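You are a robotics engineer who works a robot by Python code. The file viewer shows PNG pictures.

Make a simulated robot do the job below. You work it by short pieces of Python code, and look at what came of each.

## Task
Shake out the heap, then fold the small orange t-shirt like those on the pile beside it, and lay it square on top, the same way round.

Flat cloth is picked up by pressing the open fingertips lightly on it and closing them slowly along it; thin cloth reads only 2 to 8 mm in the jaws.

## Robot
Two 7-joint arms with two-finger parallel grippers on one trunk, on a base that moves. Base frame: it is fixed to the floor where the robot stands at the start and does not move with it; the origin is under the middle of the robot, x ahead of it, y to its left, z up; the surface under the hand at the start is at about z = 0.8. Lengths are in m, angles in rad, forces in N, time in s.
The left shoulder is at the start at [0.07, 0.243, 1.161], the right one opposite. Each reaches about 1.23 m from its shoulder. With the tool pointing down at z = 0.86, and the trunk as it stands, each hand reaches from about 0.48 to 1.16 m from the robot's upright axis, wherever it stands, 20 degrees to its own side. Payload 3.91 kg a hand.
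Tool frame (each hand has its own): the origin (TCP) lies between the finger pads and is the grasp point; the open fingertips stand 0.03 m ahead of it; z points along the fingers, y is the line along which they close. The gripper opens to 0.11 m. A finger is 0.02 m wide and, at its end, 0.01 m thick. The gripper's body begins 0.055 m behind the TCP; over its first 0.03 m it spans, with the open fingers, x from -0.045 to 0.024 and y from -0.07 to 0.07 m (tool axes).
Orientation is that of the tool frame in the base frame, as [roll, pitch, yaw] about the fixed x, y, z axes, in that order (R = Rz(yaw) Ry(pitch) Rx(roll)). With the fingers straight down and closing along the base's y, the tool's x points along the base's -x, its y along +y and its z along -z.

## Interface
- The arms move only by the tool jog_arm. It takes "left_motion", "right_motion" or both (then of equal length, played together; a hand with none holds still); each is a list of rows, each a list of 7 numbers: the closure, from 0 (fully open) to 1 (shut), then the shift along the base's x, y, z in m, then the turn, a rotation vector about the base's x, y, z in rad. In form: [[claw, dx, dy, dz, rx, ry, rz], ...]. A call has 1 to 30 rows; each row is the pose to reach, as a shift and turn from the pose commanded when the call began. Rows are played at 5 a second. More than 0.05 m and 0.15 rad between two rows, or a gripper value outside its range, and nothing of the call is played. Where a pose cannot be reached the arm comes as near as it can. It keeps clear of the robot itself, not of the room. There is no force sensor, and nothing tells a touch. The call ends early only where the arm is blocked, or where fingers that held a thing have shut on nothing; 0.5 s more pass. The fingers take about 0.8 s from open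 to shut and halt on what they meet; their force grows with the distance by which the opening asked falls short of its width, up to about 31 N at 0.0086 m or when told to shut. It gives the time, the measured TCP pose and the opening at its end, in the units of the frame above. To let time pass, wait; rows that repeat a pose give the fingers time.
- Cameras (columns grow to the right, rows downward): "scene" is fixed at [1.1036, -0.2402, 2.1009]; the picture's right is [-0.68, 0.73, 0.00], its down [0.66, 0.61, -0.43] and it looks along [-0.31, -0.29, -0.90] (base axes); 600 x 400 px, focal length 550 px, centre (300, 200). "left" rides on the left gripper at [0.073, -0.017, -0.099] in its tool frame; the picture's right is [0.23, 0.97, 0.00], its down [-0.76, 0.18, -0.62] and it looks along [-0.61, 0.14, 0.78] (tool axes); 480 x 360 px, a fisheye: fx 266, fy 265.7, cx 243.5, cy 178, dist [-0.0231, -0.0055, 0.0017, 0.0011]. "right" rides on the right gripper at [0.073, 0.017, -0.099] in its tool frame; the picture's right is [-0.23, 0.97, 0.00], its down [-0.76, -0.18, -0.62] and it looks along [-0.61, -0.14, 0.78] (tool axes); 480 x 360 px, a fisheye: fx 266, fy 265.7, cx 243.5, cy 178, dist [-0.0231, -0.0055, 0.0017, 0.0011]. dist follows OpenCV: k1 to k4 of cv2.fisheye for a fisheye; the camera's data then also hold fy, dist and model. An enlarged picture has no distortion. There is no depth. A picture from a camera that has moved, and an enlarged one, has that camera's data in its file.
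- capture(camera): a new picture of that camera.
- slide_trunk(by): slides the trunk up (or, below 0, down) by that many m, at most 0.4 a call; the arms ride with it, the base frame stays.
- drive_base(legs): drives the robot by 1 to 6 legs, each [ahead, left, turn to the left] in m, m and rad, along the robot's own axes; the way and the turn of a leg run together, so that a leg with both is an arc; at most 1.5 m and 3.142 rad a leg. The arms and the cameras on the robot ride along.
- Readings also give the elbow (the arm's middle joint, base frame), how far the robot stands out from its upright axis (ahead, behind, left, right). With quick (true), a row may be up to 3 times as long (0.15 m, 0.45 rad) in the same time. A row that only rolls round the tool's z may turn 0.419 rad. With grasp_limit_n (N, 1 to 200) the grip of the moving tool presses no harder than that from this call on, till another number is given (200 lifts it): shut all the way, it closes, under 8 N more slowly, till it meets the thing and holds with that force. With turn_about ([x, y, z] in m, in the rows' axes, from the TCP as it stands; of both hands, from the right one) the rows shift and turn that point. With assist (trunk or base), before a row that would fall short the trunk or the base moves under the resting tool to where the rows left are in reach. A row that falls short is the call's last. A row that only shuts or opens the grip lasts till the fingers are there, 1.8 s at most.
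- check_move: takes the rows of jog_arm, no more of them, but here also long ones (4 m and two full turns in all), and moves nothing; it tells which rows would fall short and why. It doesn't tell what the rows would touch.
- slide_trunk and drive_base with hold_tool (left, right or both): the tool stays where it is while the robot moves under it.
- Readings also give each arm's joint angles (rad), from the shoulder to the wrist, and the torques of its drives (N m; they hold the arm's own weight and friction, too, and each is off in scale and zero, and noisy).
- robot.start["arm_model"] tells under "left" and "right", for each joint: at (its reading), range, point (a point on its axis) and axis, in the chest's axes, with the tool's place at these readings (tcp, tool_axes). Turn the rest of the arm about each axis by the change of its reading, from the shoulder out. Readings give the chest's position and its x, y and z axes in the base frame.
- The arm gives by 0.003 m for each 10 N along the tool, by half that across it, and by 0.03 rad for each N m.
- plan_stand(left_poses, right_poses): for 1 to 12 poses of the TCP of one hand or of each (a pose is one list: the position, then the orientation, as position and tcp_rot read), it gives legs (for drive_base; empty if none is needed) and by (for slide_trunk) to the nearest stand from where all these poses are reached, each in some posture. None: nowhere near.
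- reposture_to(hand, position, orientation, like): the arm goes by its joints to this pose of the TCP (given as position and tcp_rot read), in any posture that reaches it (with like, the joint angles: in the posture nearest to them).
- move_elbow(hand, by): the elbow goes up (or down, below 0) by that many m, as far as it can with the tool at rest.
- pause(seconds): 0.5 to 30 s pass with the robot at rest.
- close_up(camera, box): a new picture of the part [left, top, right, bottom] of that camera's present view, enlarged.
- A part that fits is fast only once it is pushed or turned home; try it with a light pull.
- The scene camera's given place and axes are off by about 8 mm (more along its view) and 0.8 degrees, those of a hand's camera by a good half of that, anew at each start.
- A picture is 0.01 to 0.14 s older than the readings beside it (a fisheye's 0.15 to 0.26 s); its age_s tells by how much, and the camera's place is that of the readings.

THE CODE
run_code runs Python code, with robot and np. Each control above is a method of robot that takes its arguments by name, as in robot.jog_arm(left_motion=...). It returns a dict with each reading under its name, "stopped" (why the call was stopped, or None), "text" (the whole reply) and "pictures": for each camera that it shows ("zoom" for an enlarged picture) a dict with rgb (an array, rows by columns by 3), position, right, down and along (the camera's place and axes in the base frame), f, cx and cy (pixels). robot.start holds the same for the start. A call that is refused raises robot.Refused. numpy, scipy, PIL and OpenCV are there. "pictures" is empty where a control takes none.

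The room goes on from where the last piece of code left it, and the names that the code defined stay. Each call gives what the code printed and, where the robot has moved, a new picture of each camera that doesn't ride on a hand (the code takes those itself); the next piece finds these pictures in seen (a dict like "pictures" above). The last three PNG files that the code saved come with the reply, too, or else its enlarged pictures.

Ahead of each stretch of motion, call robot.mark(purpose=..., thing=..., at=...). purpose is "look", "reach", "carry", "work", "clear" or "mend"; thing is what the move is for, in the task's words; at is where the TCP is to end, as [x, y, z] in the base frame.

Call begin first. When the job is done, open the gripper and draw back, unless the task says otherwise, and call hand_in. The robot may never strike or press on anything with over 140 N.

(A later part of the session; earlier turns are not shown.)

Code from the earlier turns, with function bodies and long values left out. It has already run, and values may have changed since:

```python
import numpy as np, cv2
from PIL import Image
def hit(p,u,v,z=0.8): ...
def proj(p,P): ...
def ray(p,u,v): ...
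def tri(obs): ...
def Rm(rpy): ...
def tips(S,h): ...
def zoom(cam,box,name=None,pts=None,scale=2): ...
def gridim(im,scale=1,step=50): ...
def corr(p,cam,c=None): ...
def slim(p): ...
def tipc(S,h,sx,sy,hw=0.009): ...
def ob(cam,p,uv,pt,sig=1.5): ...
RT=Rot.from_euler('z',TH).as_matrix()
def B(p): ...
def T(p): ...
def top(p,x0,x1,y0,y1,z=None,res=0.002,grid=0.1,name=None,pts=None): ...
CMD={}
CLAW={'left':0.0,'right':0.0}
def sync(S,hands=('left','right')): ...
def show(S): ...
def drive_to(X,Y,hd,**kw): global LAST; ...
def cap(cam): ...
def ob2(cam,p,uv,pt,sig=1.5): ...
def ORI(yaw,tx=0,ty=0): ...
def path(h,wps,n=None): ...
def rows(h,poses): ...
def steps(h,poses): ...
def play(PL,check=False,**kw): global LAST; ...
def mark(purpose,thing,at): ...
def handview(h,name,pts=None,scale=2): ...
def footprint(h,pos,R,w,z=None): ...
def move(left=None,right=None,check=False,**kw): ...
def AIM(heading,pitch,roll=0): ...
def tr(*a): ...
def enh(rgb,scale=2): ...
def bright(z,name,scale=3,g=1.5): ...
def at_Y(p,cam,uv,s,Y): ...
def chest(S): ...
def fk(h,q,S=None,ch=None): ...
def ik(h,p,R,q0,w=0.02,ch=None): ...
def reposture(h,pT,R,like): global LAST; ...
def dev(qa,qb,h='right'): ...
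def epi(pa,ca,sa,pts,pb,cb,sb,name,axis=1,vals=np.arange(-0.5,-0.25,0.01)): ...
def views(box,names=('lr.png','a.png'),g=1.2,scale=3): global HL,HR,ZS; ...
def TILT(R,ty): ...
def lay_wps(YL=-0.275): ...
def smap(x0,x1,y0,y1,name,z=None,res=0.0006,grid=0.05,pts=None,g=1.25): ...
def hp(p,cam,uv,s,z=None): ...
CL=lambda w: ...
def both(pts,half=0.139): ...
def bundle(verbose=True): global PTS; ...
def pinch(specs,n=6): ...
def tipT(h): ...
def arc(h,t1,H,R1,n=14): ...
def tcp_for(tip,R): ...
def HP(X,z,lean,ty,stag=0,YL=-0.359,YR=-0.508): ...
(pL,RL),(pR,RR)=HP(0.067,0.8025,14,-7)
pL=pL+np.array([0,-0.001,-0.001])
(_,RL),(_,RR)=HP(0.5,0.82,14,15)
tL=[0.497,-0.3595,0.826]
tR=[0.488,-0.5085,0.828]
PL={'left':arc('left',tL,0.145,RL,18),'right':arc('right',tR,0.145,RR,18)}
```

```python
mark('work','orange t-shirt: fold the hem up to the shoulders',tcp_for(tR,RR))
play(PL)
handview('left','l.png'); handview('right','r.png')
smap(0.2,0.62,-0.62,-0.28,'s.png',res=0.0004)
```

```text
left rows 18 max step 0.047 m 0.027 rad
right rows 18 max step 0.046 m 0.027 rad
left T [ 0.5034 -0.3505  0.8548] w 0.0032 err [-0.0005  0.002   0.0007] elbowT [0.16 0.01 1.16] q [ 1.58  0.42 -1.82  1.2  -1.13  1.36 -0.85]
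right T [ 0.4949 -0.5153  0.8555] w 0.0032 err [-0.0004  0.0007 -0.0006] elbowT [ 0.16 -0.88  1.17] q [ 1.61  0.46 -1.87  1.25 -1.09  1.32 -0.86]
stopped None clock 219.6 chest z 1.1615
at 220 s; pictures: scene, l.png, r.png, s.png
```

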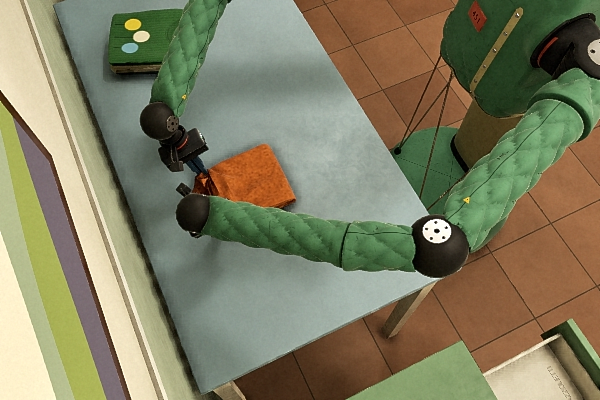

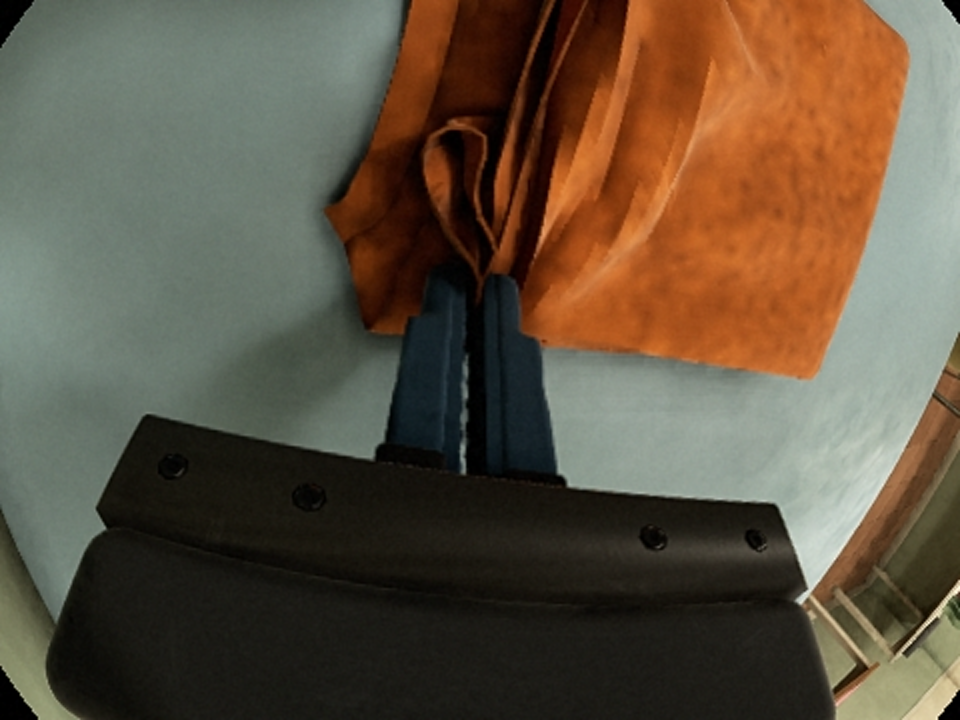

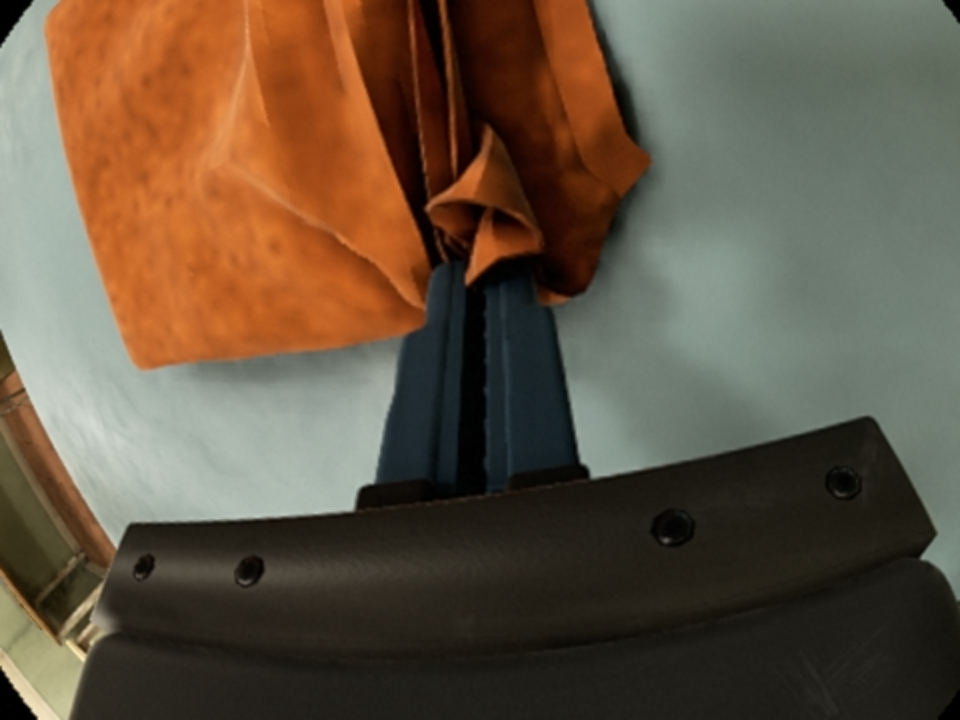

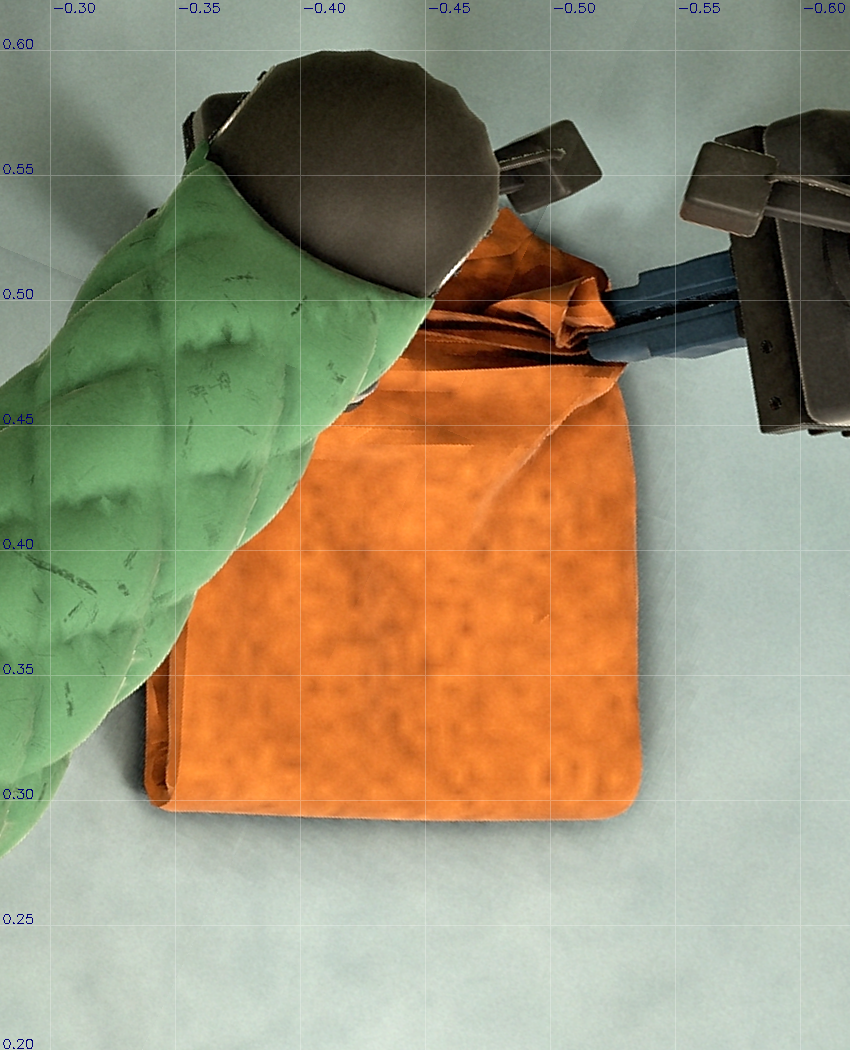

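```python
zl=zoom('left',[130,0,400,200],'zl.png'); zr=zoom('right',[80,0,350,200],'zr.png')
bright(zl,'zl.png',1.5,1.5); bright(zr,'zr.png',1.5,1.5)
zs=zoom('scene',[170,135,310,235],'zs.png'); bright(zs,'zs.png',1.6,1.4)
print(zl['rgb'].shape, zs['rgb'].shape)
```

```text
(480, 480, 3) (400, 600, 3)
at 220 s; pictures: zl.png, zr.png, zs.png
```

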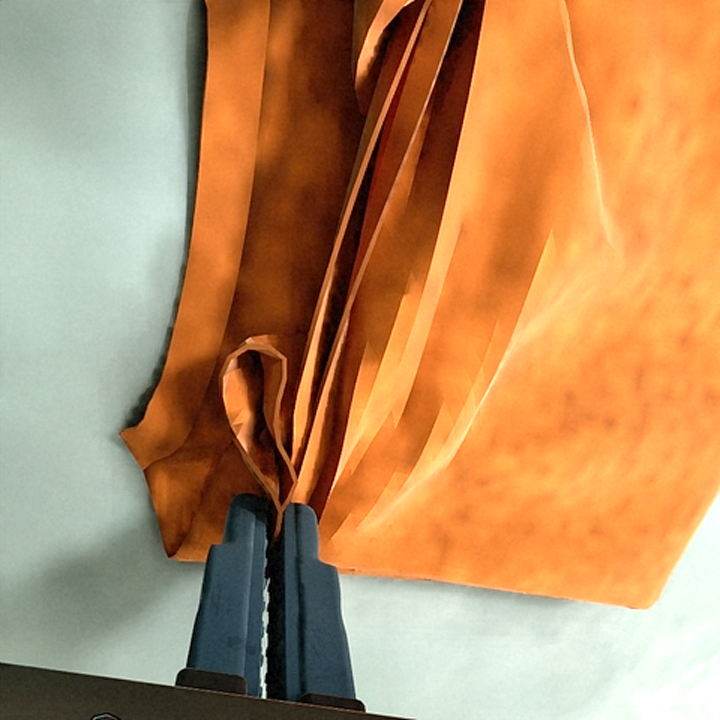

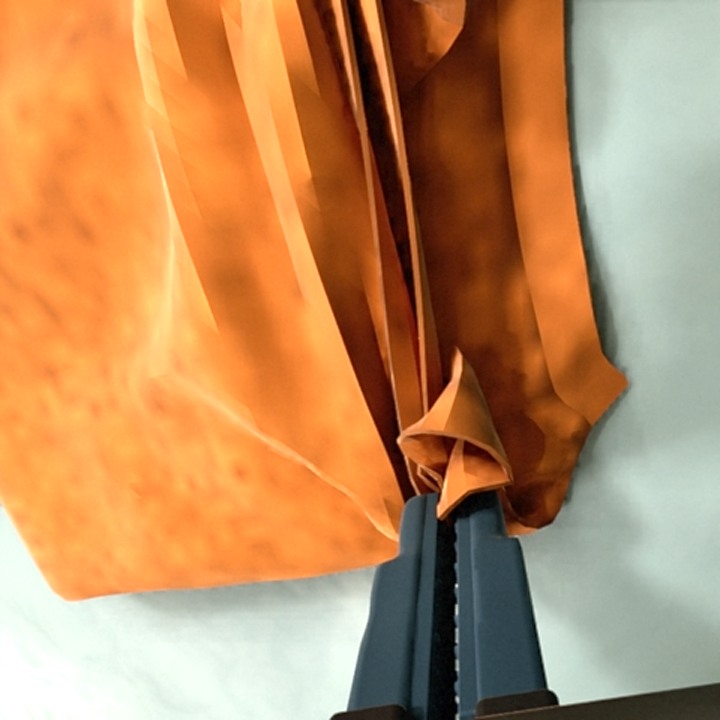

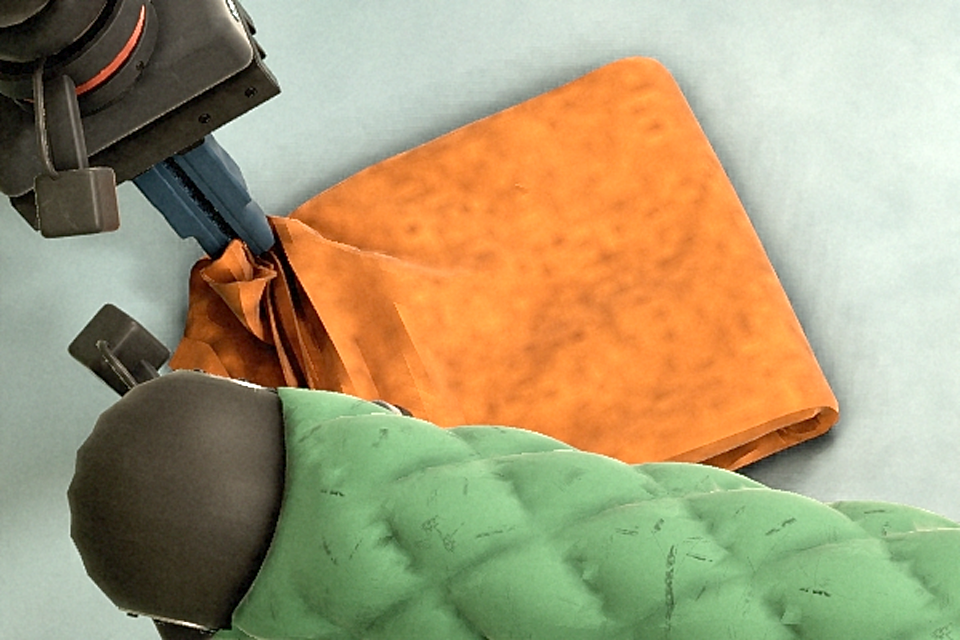

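```python
def uax(R):
    u=(RT.T@R)[:,1]; return u if u[0]>0 else -u
def byN(N,R,w): return tcp_for(np.array(N)+uax(R)*w/2,R)
print(uax(RL),uax(RR))
NL=np.array([0.501,-0.3605,0.823]); NR=np.array([0.487,-0.509,0.826])
PL={}
for h,N,R in(('left',NL,RL),('right',NR,RR)):
    a=path(h,[(2,byN(N,R,0.003),None,None)])
    for w in (0.012,0.021,0.030,0.039,0.047,0.047): a.append((B(byN(N,R,w)),R,CL(w)))
    PL[h]=a
r=play({h:list(v) for h,v in PL.items()},check=True)
if 'every row' in r['text']:
    mark('reach','orange t-shirt: all layers at the shoulders',byN(NR,RR,0.047))
    play(PL)
    handview('left','l.png',footprint('left',byN([*NL[:2],0.816],RL,0.047),RL,0.047)); handview('right','r.png',footprint('right',byN([*NR[:2],0.816],RR,0.047),RR,0.047))
    zs=zoom('scene',[170,135,310,235],'zs.png'); bright(zs,'zs.png',1.6,1.4)
```

```text
[ 9.65925826e-01 -2.14364263e-16 -2.58819045e-01] [ 9.65925826e-01  2.55814950e-16 -2.58819045e-01]
left rows 8 max step 0.005 m 0.000 rad
right rows 8 max step 0.005 m 0.000 rad
every row is in reach
left rows 8 max step 0.005 m 0.000 rad
right rows 8 max step 0.005 m 0.000 rad
left T [ 0.5299 -0.3516  0.8456] w 0.047 err [-0.0006  0.002   0.0006] elbowT [ 0.17 -0.02  1.14] q [ 1.55  0.37 -1.81  1.09 -1.12  1.39 -0.91]
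right T [ 0.5174 -0.5164  0.8482] w 0.0474 err [ 0.0001 -0.0002  0.0002] elbowT [ 0.17 -0.86  1.16] q [ 1.59  0.42 -1.86  1.16 -1.08  1.35 -0.9 ]
stopped None clock 222.2 chest z 1.1615
at 222 s; pictures: scene, l.png, r.png, zs.png
```

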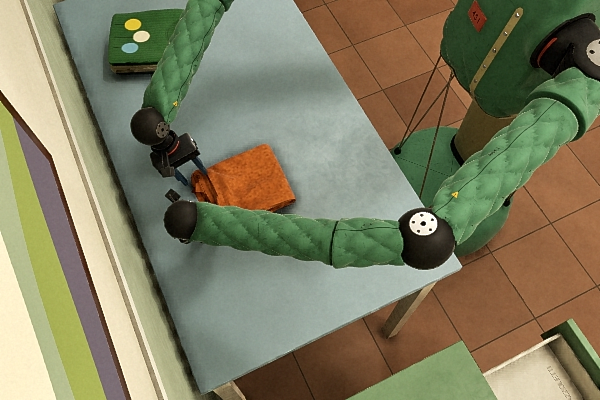

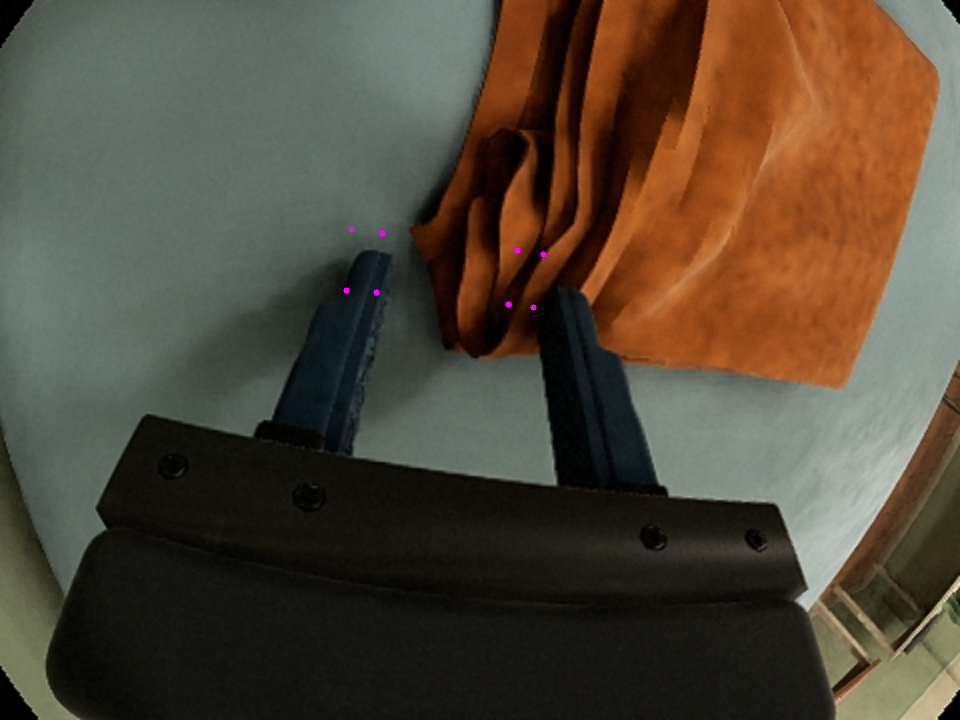

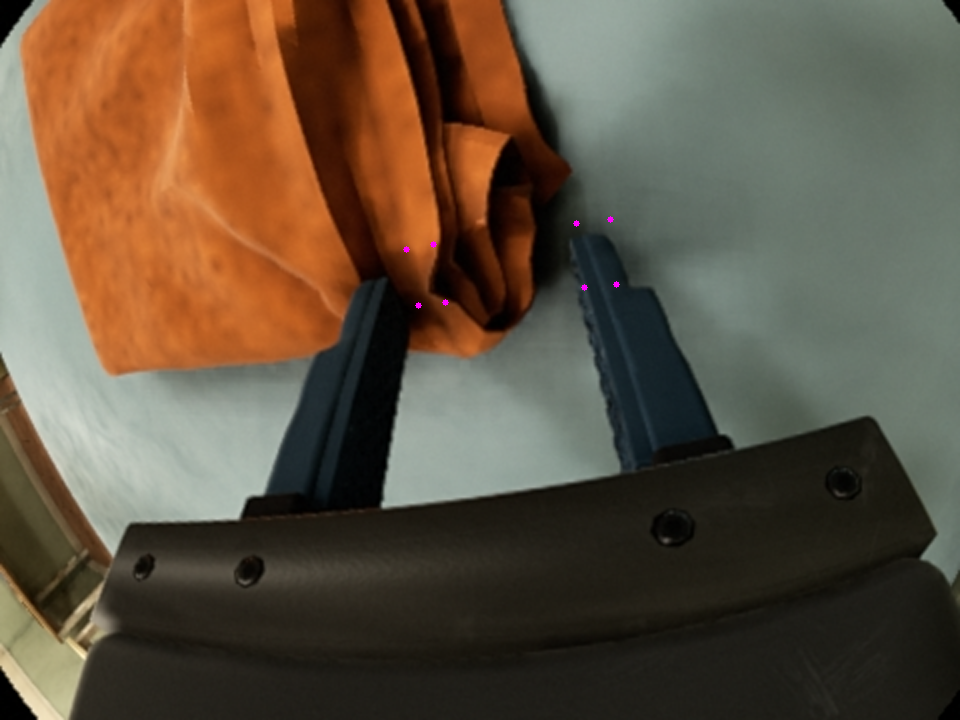

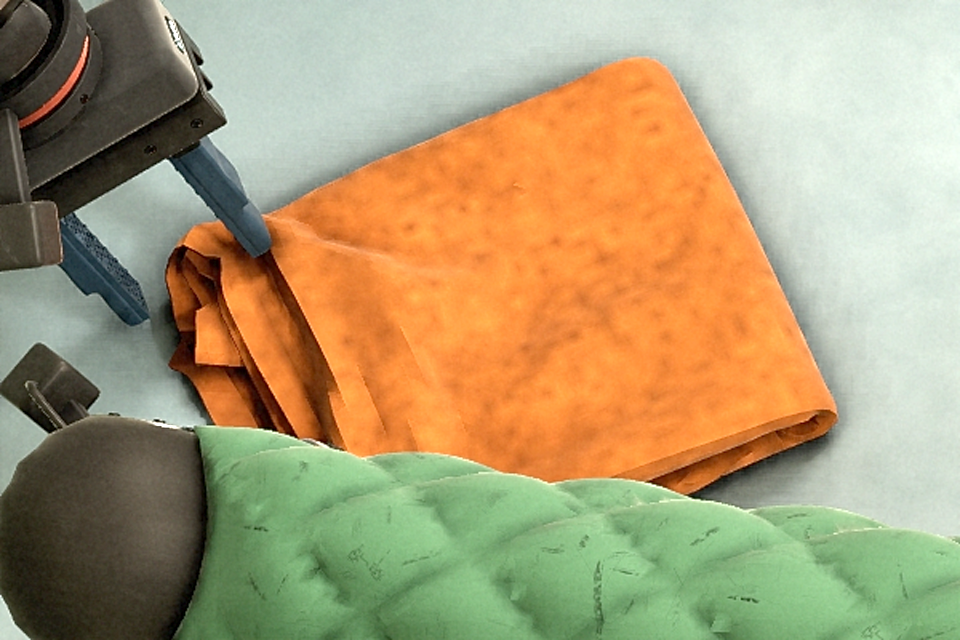

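```python
zl=zoom('left',[170,40,350,200],'zl.png'); zr=zoom('right',[130,40,310,200],'zr.png')
bright(zl,'zl.png',2,1.6); bright(zr,'zr.png',2,1.6)
zs=zoom('scene',[185,160,245,200],'zs.png'); bright(zs,'zs.png',2,1.4)
```

```text
at 222 s; pictures: zl.png, zr.png, zs.png
```

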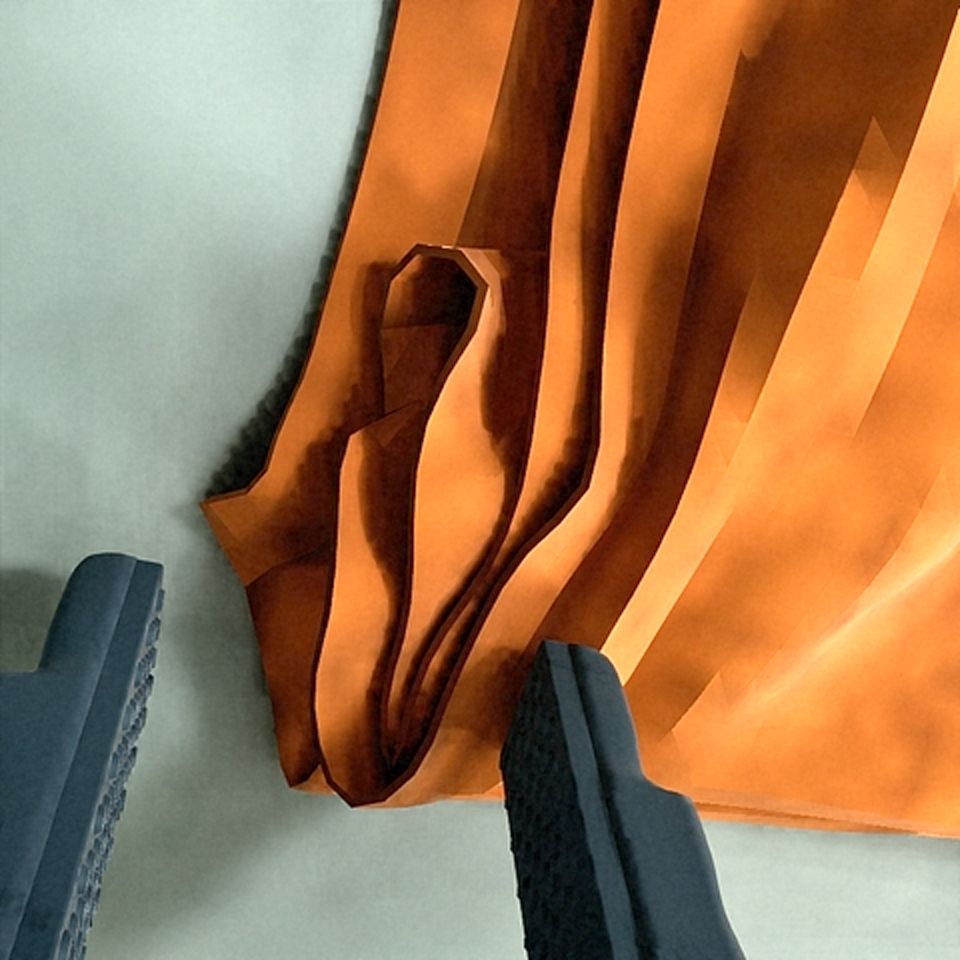

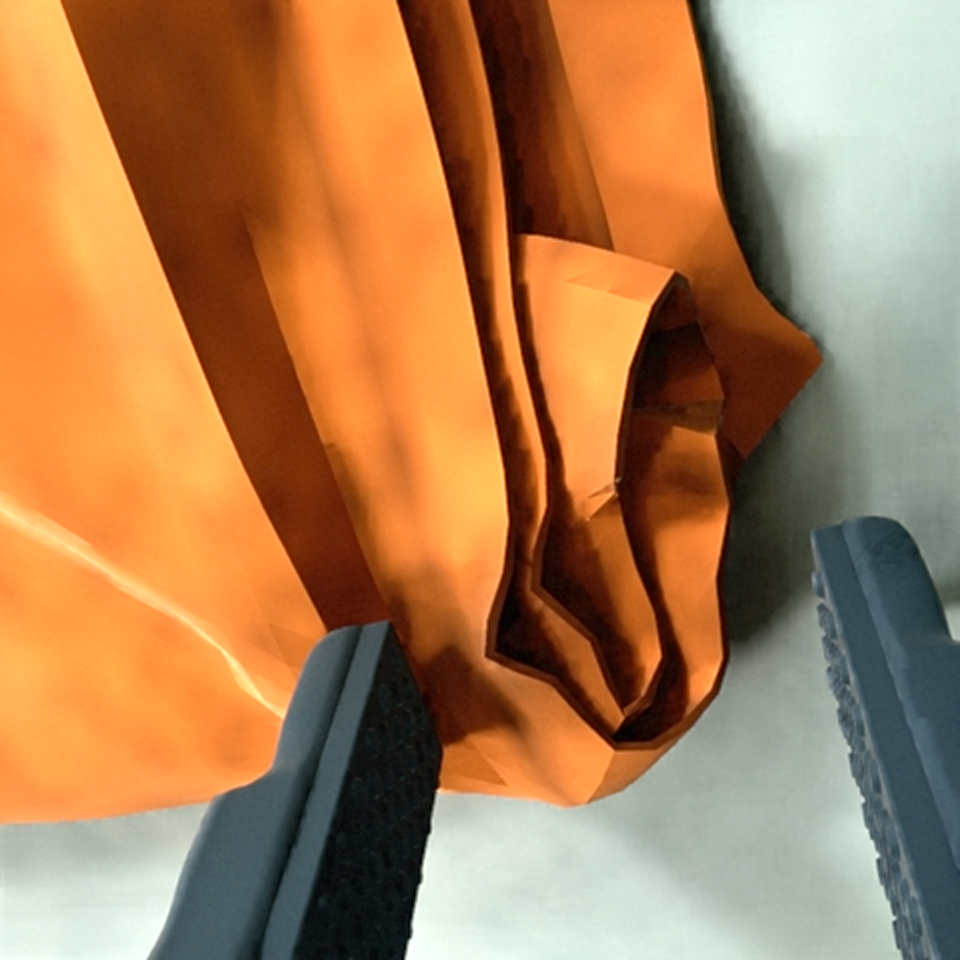

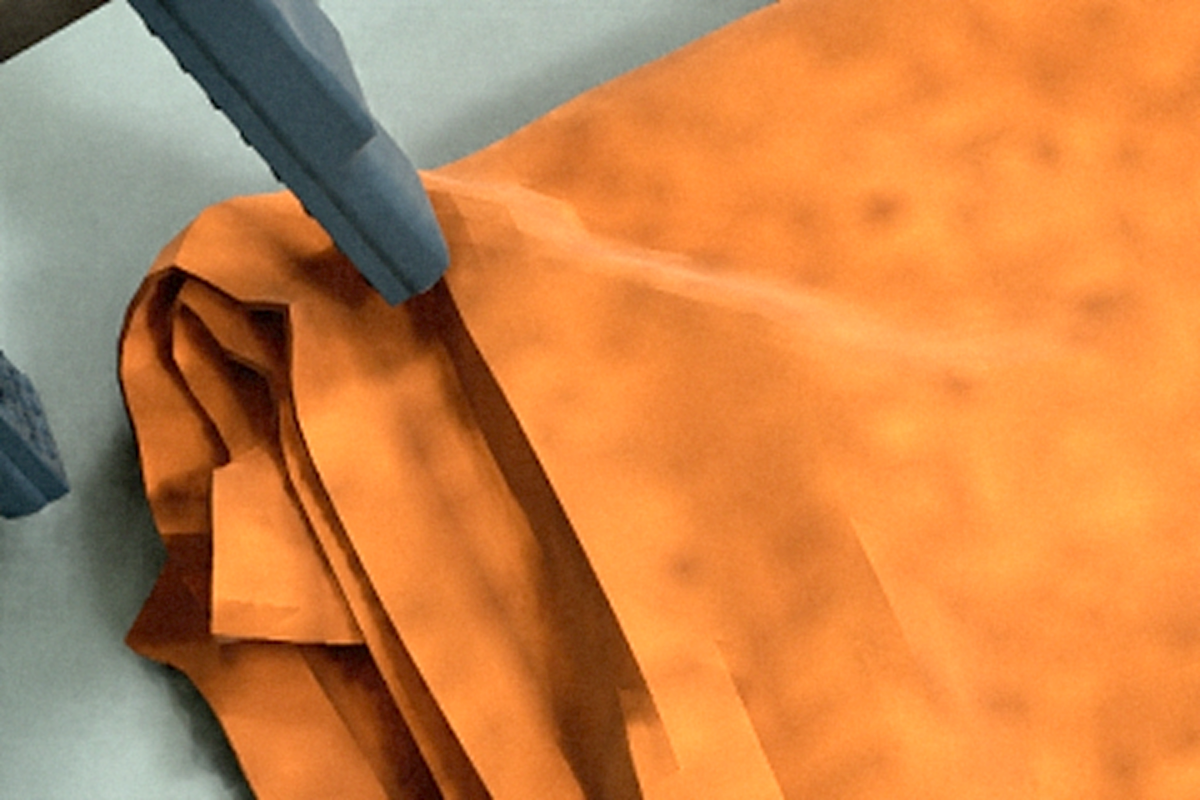

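```python
PL={}
for h,N,R,dz in(('left',NL,RL,-0.0006),('right',NR,RR,0)):
    zf=lambda w: max(0.8075,0.8035+w*0.2588)+dz
    N=N+np.array([-0.001,0,0])
    a=path(h,[(3,byN([N[0],N[1],zf(0.047)],R,0.047),None,None)]); a.append(a[-1])
    for w in (0.041,0.035,0.029,0.023,0.017,0.011,0.005,0.0,0.0,0.0):
        we=max(w,0.012); a.append((B(byN([N[0],N[1],zf(we)],R,we)),R,CL(w)))
    PL[h]=a
play(PL)
zl=zoom('left',[170,40,350,200]); zr=zoom('right',[130,40,310,200])
bright(zl,'zl.png',2,1.6); bright(zr,'zr.png',2,1.6)
zs=zoom('scene',[170,135,310,235]); bright(zs,'zs.png',1.6,1.4)
```

```text
left rows 14 max step 0.004 m 0.000 rad
right rows 14 max step 0.005 m 0.000 rad
left T [ 0.5121 -0.3512  0.8366] w 0.0064 err [-0.0004  0.0024  0.0031] elbowT [ 0.16 -0.01  1.14] q [ 1.55  0.39 -1.81  1.14 -1.13  1.37 -0.88]
right T [ 0.4991 -0.5162  0.8355] w 0.0064 err [-0.0002  0.0001  0.0014] elbowT [ 0.16 -0.87  1.16] q [ 1.58  0.45 -1.87  1.22 -1.1   1.32 -0.87]
stopped None clock 230.4 chest z 1.1615
at 231 s; pictures: scene, zl.png, zr.png, zs.png
```

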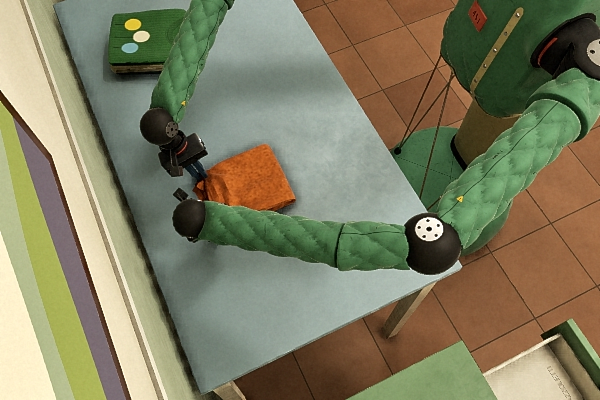

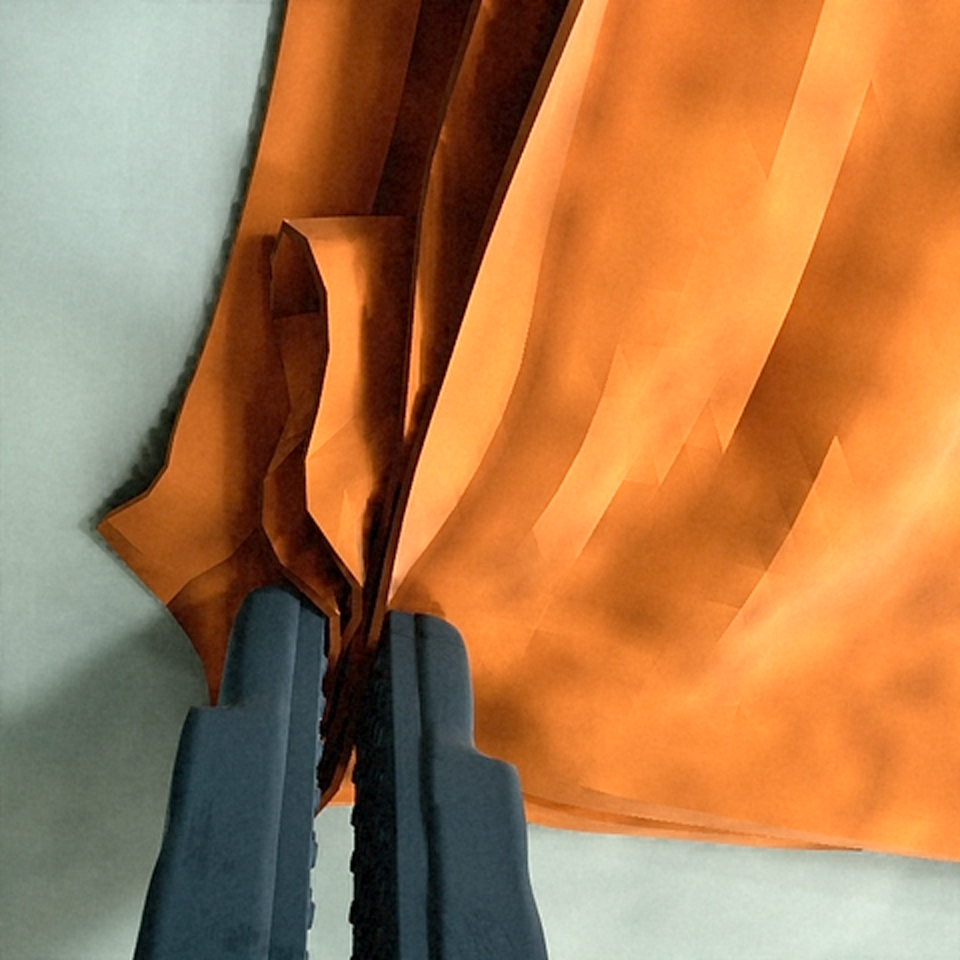

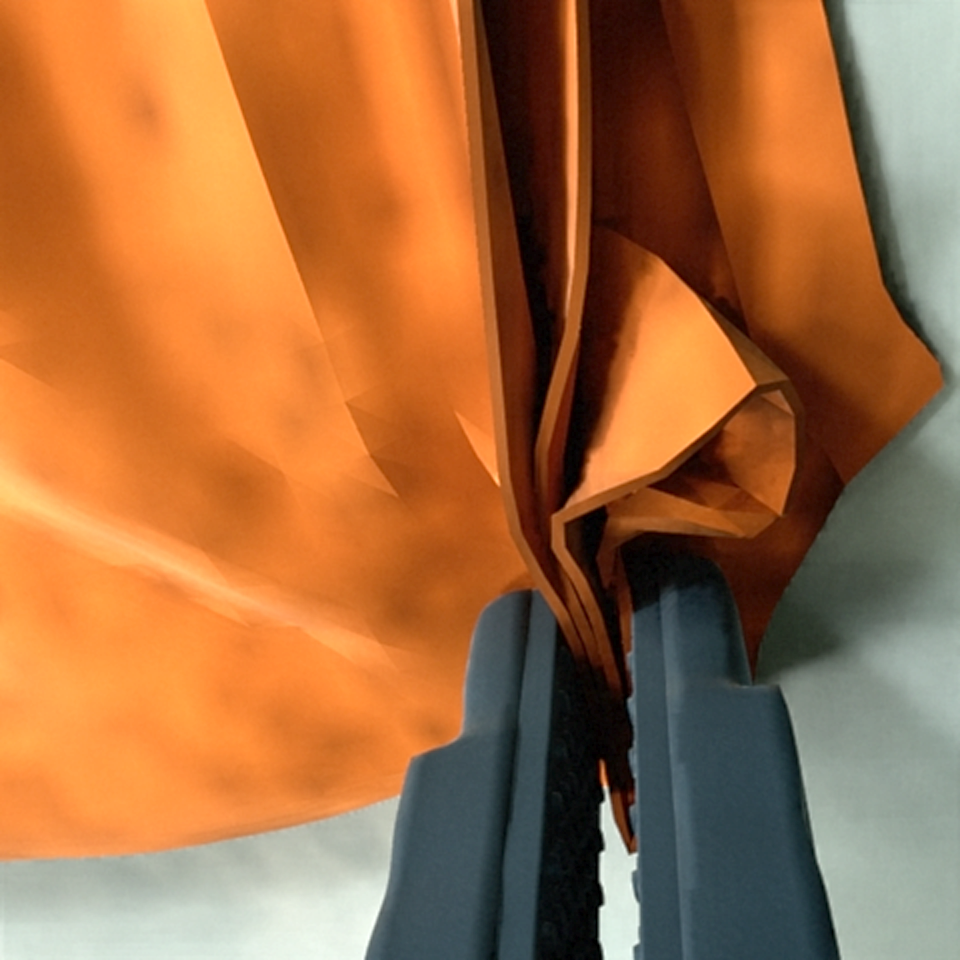

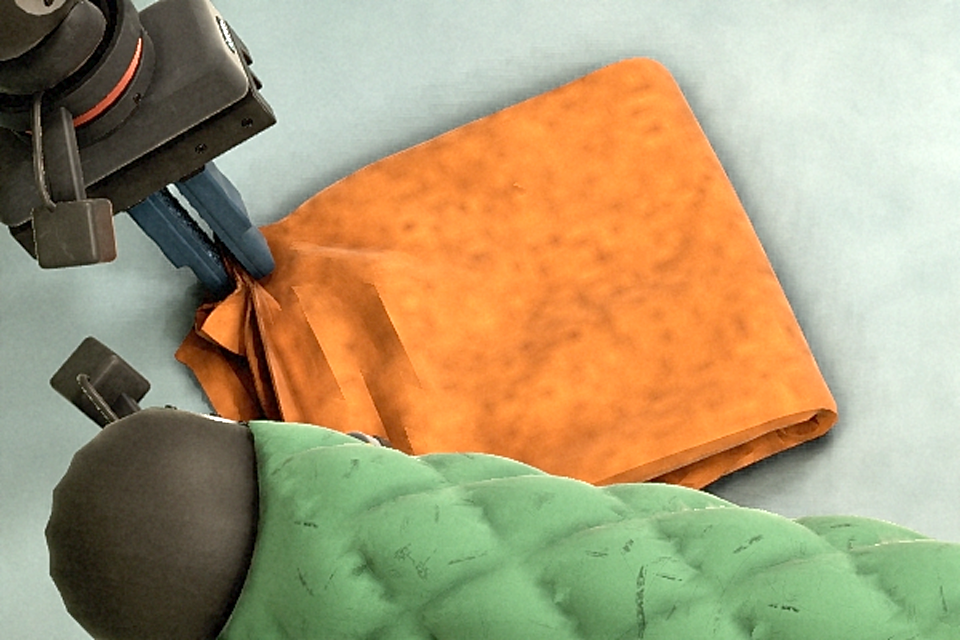

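```python
tl,trr=tipT('left'),tipT('right'); print(tl,trr)
(_,RL2),(_,RR2)=HP(0.5,0.82,14,12)
gl=tcp_for(tl+[-0.008,0,0.04],RL2); gr=tcp_for(trr+[-0.006,0,0.04],RR2)
mark('carry','folded orange t-shirt',gr)
move(left=[(5,gl,RL2,None)],right=[(5,gr,RR2,None)])
zl=zoom('left',[150,20,370,220]); zr=zoom('right',[110,20,330,220])
bright(zl,'zl.png',2,1.6); bright(zr,'zr.png',2,1.6)
zs=zoom('scene',[170,135,310,235]); bright(zs,'zs.png',1.6,1.4)
```

```text
[ 0.50579555 -0.3605      0.80534709] [ 0.49179555 -0.509       0.80594709]
left rows 5 max step 0.012 m 0.015 rad
right rows 5 max step 0.012 m 0.015 rad
left T [ 0.5027 -0.351   0.8747] w 0.0054 err [-0.0003  0.0025  0.0009] elbowT [0.15 0.01 1.17] q [ 1.59  0.44 -1.8   1.24 -1.16  1.34 -0.84]
right T [ 0.4912 -0.5162  0.8747] w 0.0058 err [-0.0006  0.0003  0.0003] elbowT [ 0.15 -0.89  1.18] q [ 1.63  0.48 -1.87  1.3  -1.12  1.3  -0.83]
stopped None clock 232.0 chest z 1.1638
at 232 s; pictures: scene, zl.png, zr.png, zs.png
```

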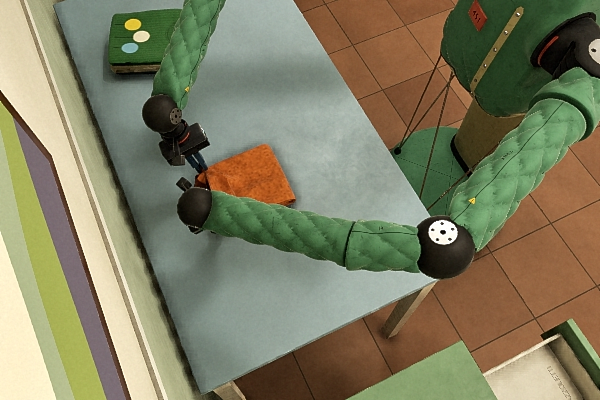

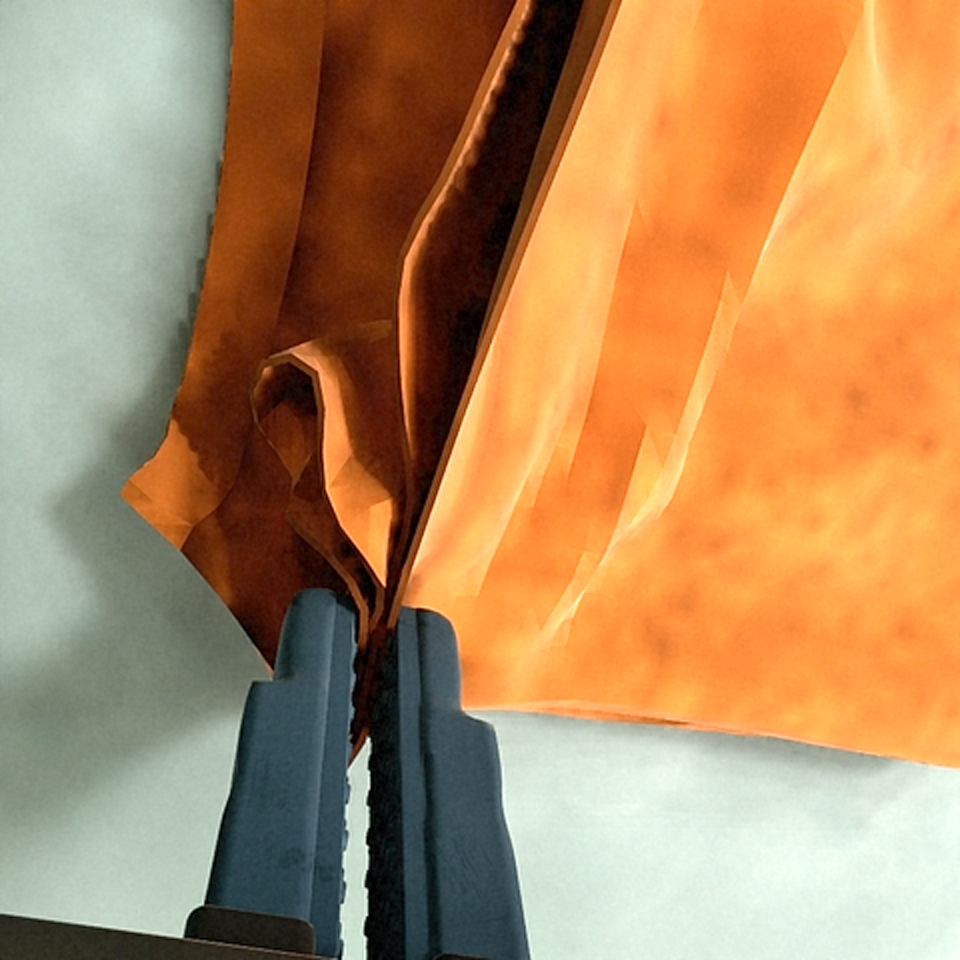

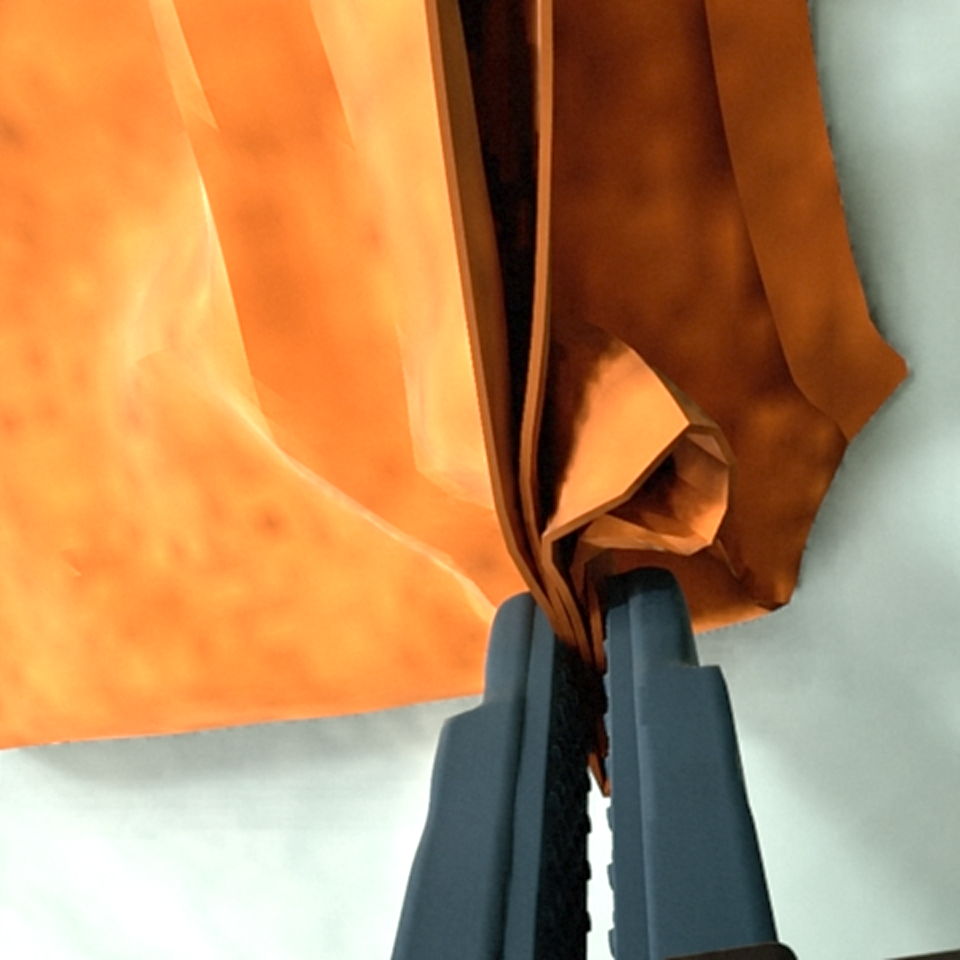

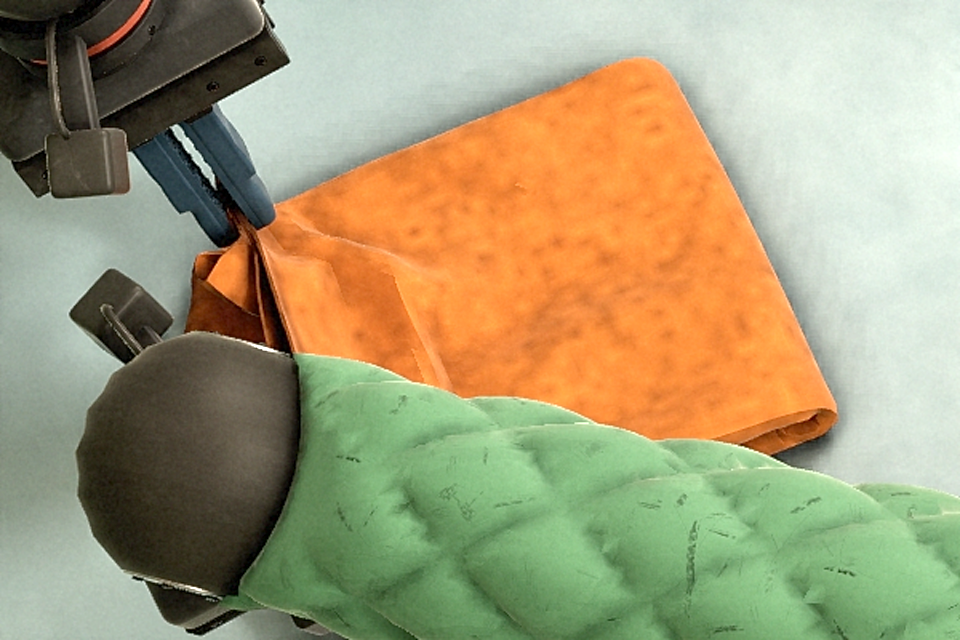

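```python
print('left collar tip ray', [hp(zl,'left',(122,493),2,z) for z in (0.803,0.81,0.82,0.83)])
print('right collar tip ray', [hp(zr,'right',(906,368),2,z) for z in (0.803,0.81,0.82)])
print('right corner', [hp(zr,'right',(790,603),2,z) for z in (0.803,0.81,0.82)], hp(zr,'right',(846,443),2), hp(zr,'right',(695,632),2,0.805))
a,ia=handview('left',None); b,ib=handview('right',None)
Image.fromarray(np.hstack([ia,ib])).save('lr.png')
z1=zoom('left',[200,110,290,200]); bright(z1,'z1.png',2,2.2)
z2=zoom('right',[200,110,290,200]); bright(z2,'z2.png',2,2.2)
```

```text
left collar tip ray [array([ 0.5352, -0.3681,  0.803 ]), array([ 0.5355, -0.3695,  0.81  ]), array([ 0.5358, -0.3715,  0.82  ]), array([ 0.5361, -0.3735,  0.83  ])]
right collar tip ray [array([ 0.5337, -0.4841,  0.803 ]), array([ 0.5336, -0.4835,  0.81  ]), array([ 0.5333, -0.4826,  0.82  ])]
right corner [array([ 0.5096, -0.5213,  0.803 ]), array([ 0.5104, -0.5192,  0.81  ]), array([ 0.5116, -0.5162,  0.82  ])] [ 0.5229 -0.4942  0.803 ] [ 0.4909 -0.5239  0.805 ]
at 232 s; pictures: lr.png, z1.png, z2.png
```

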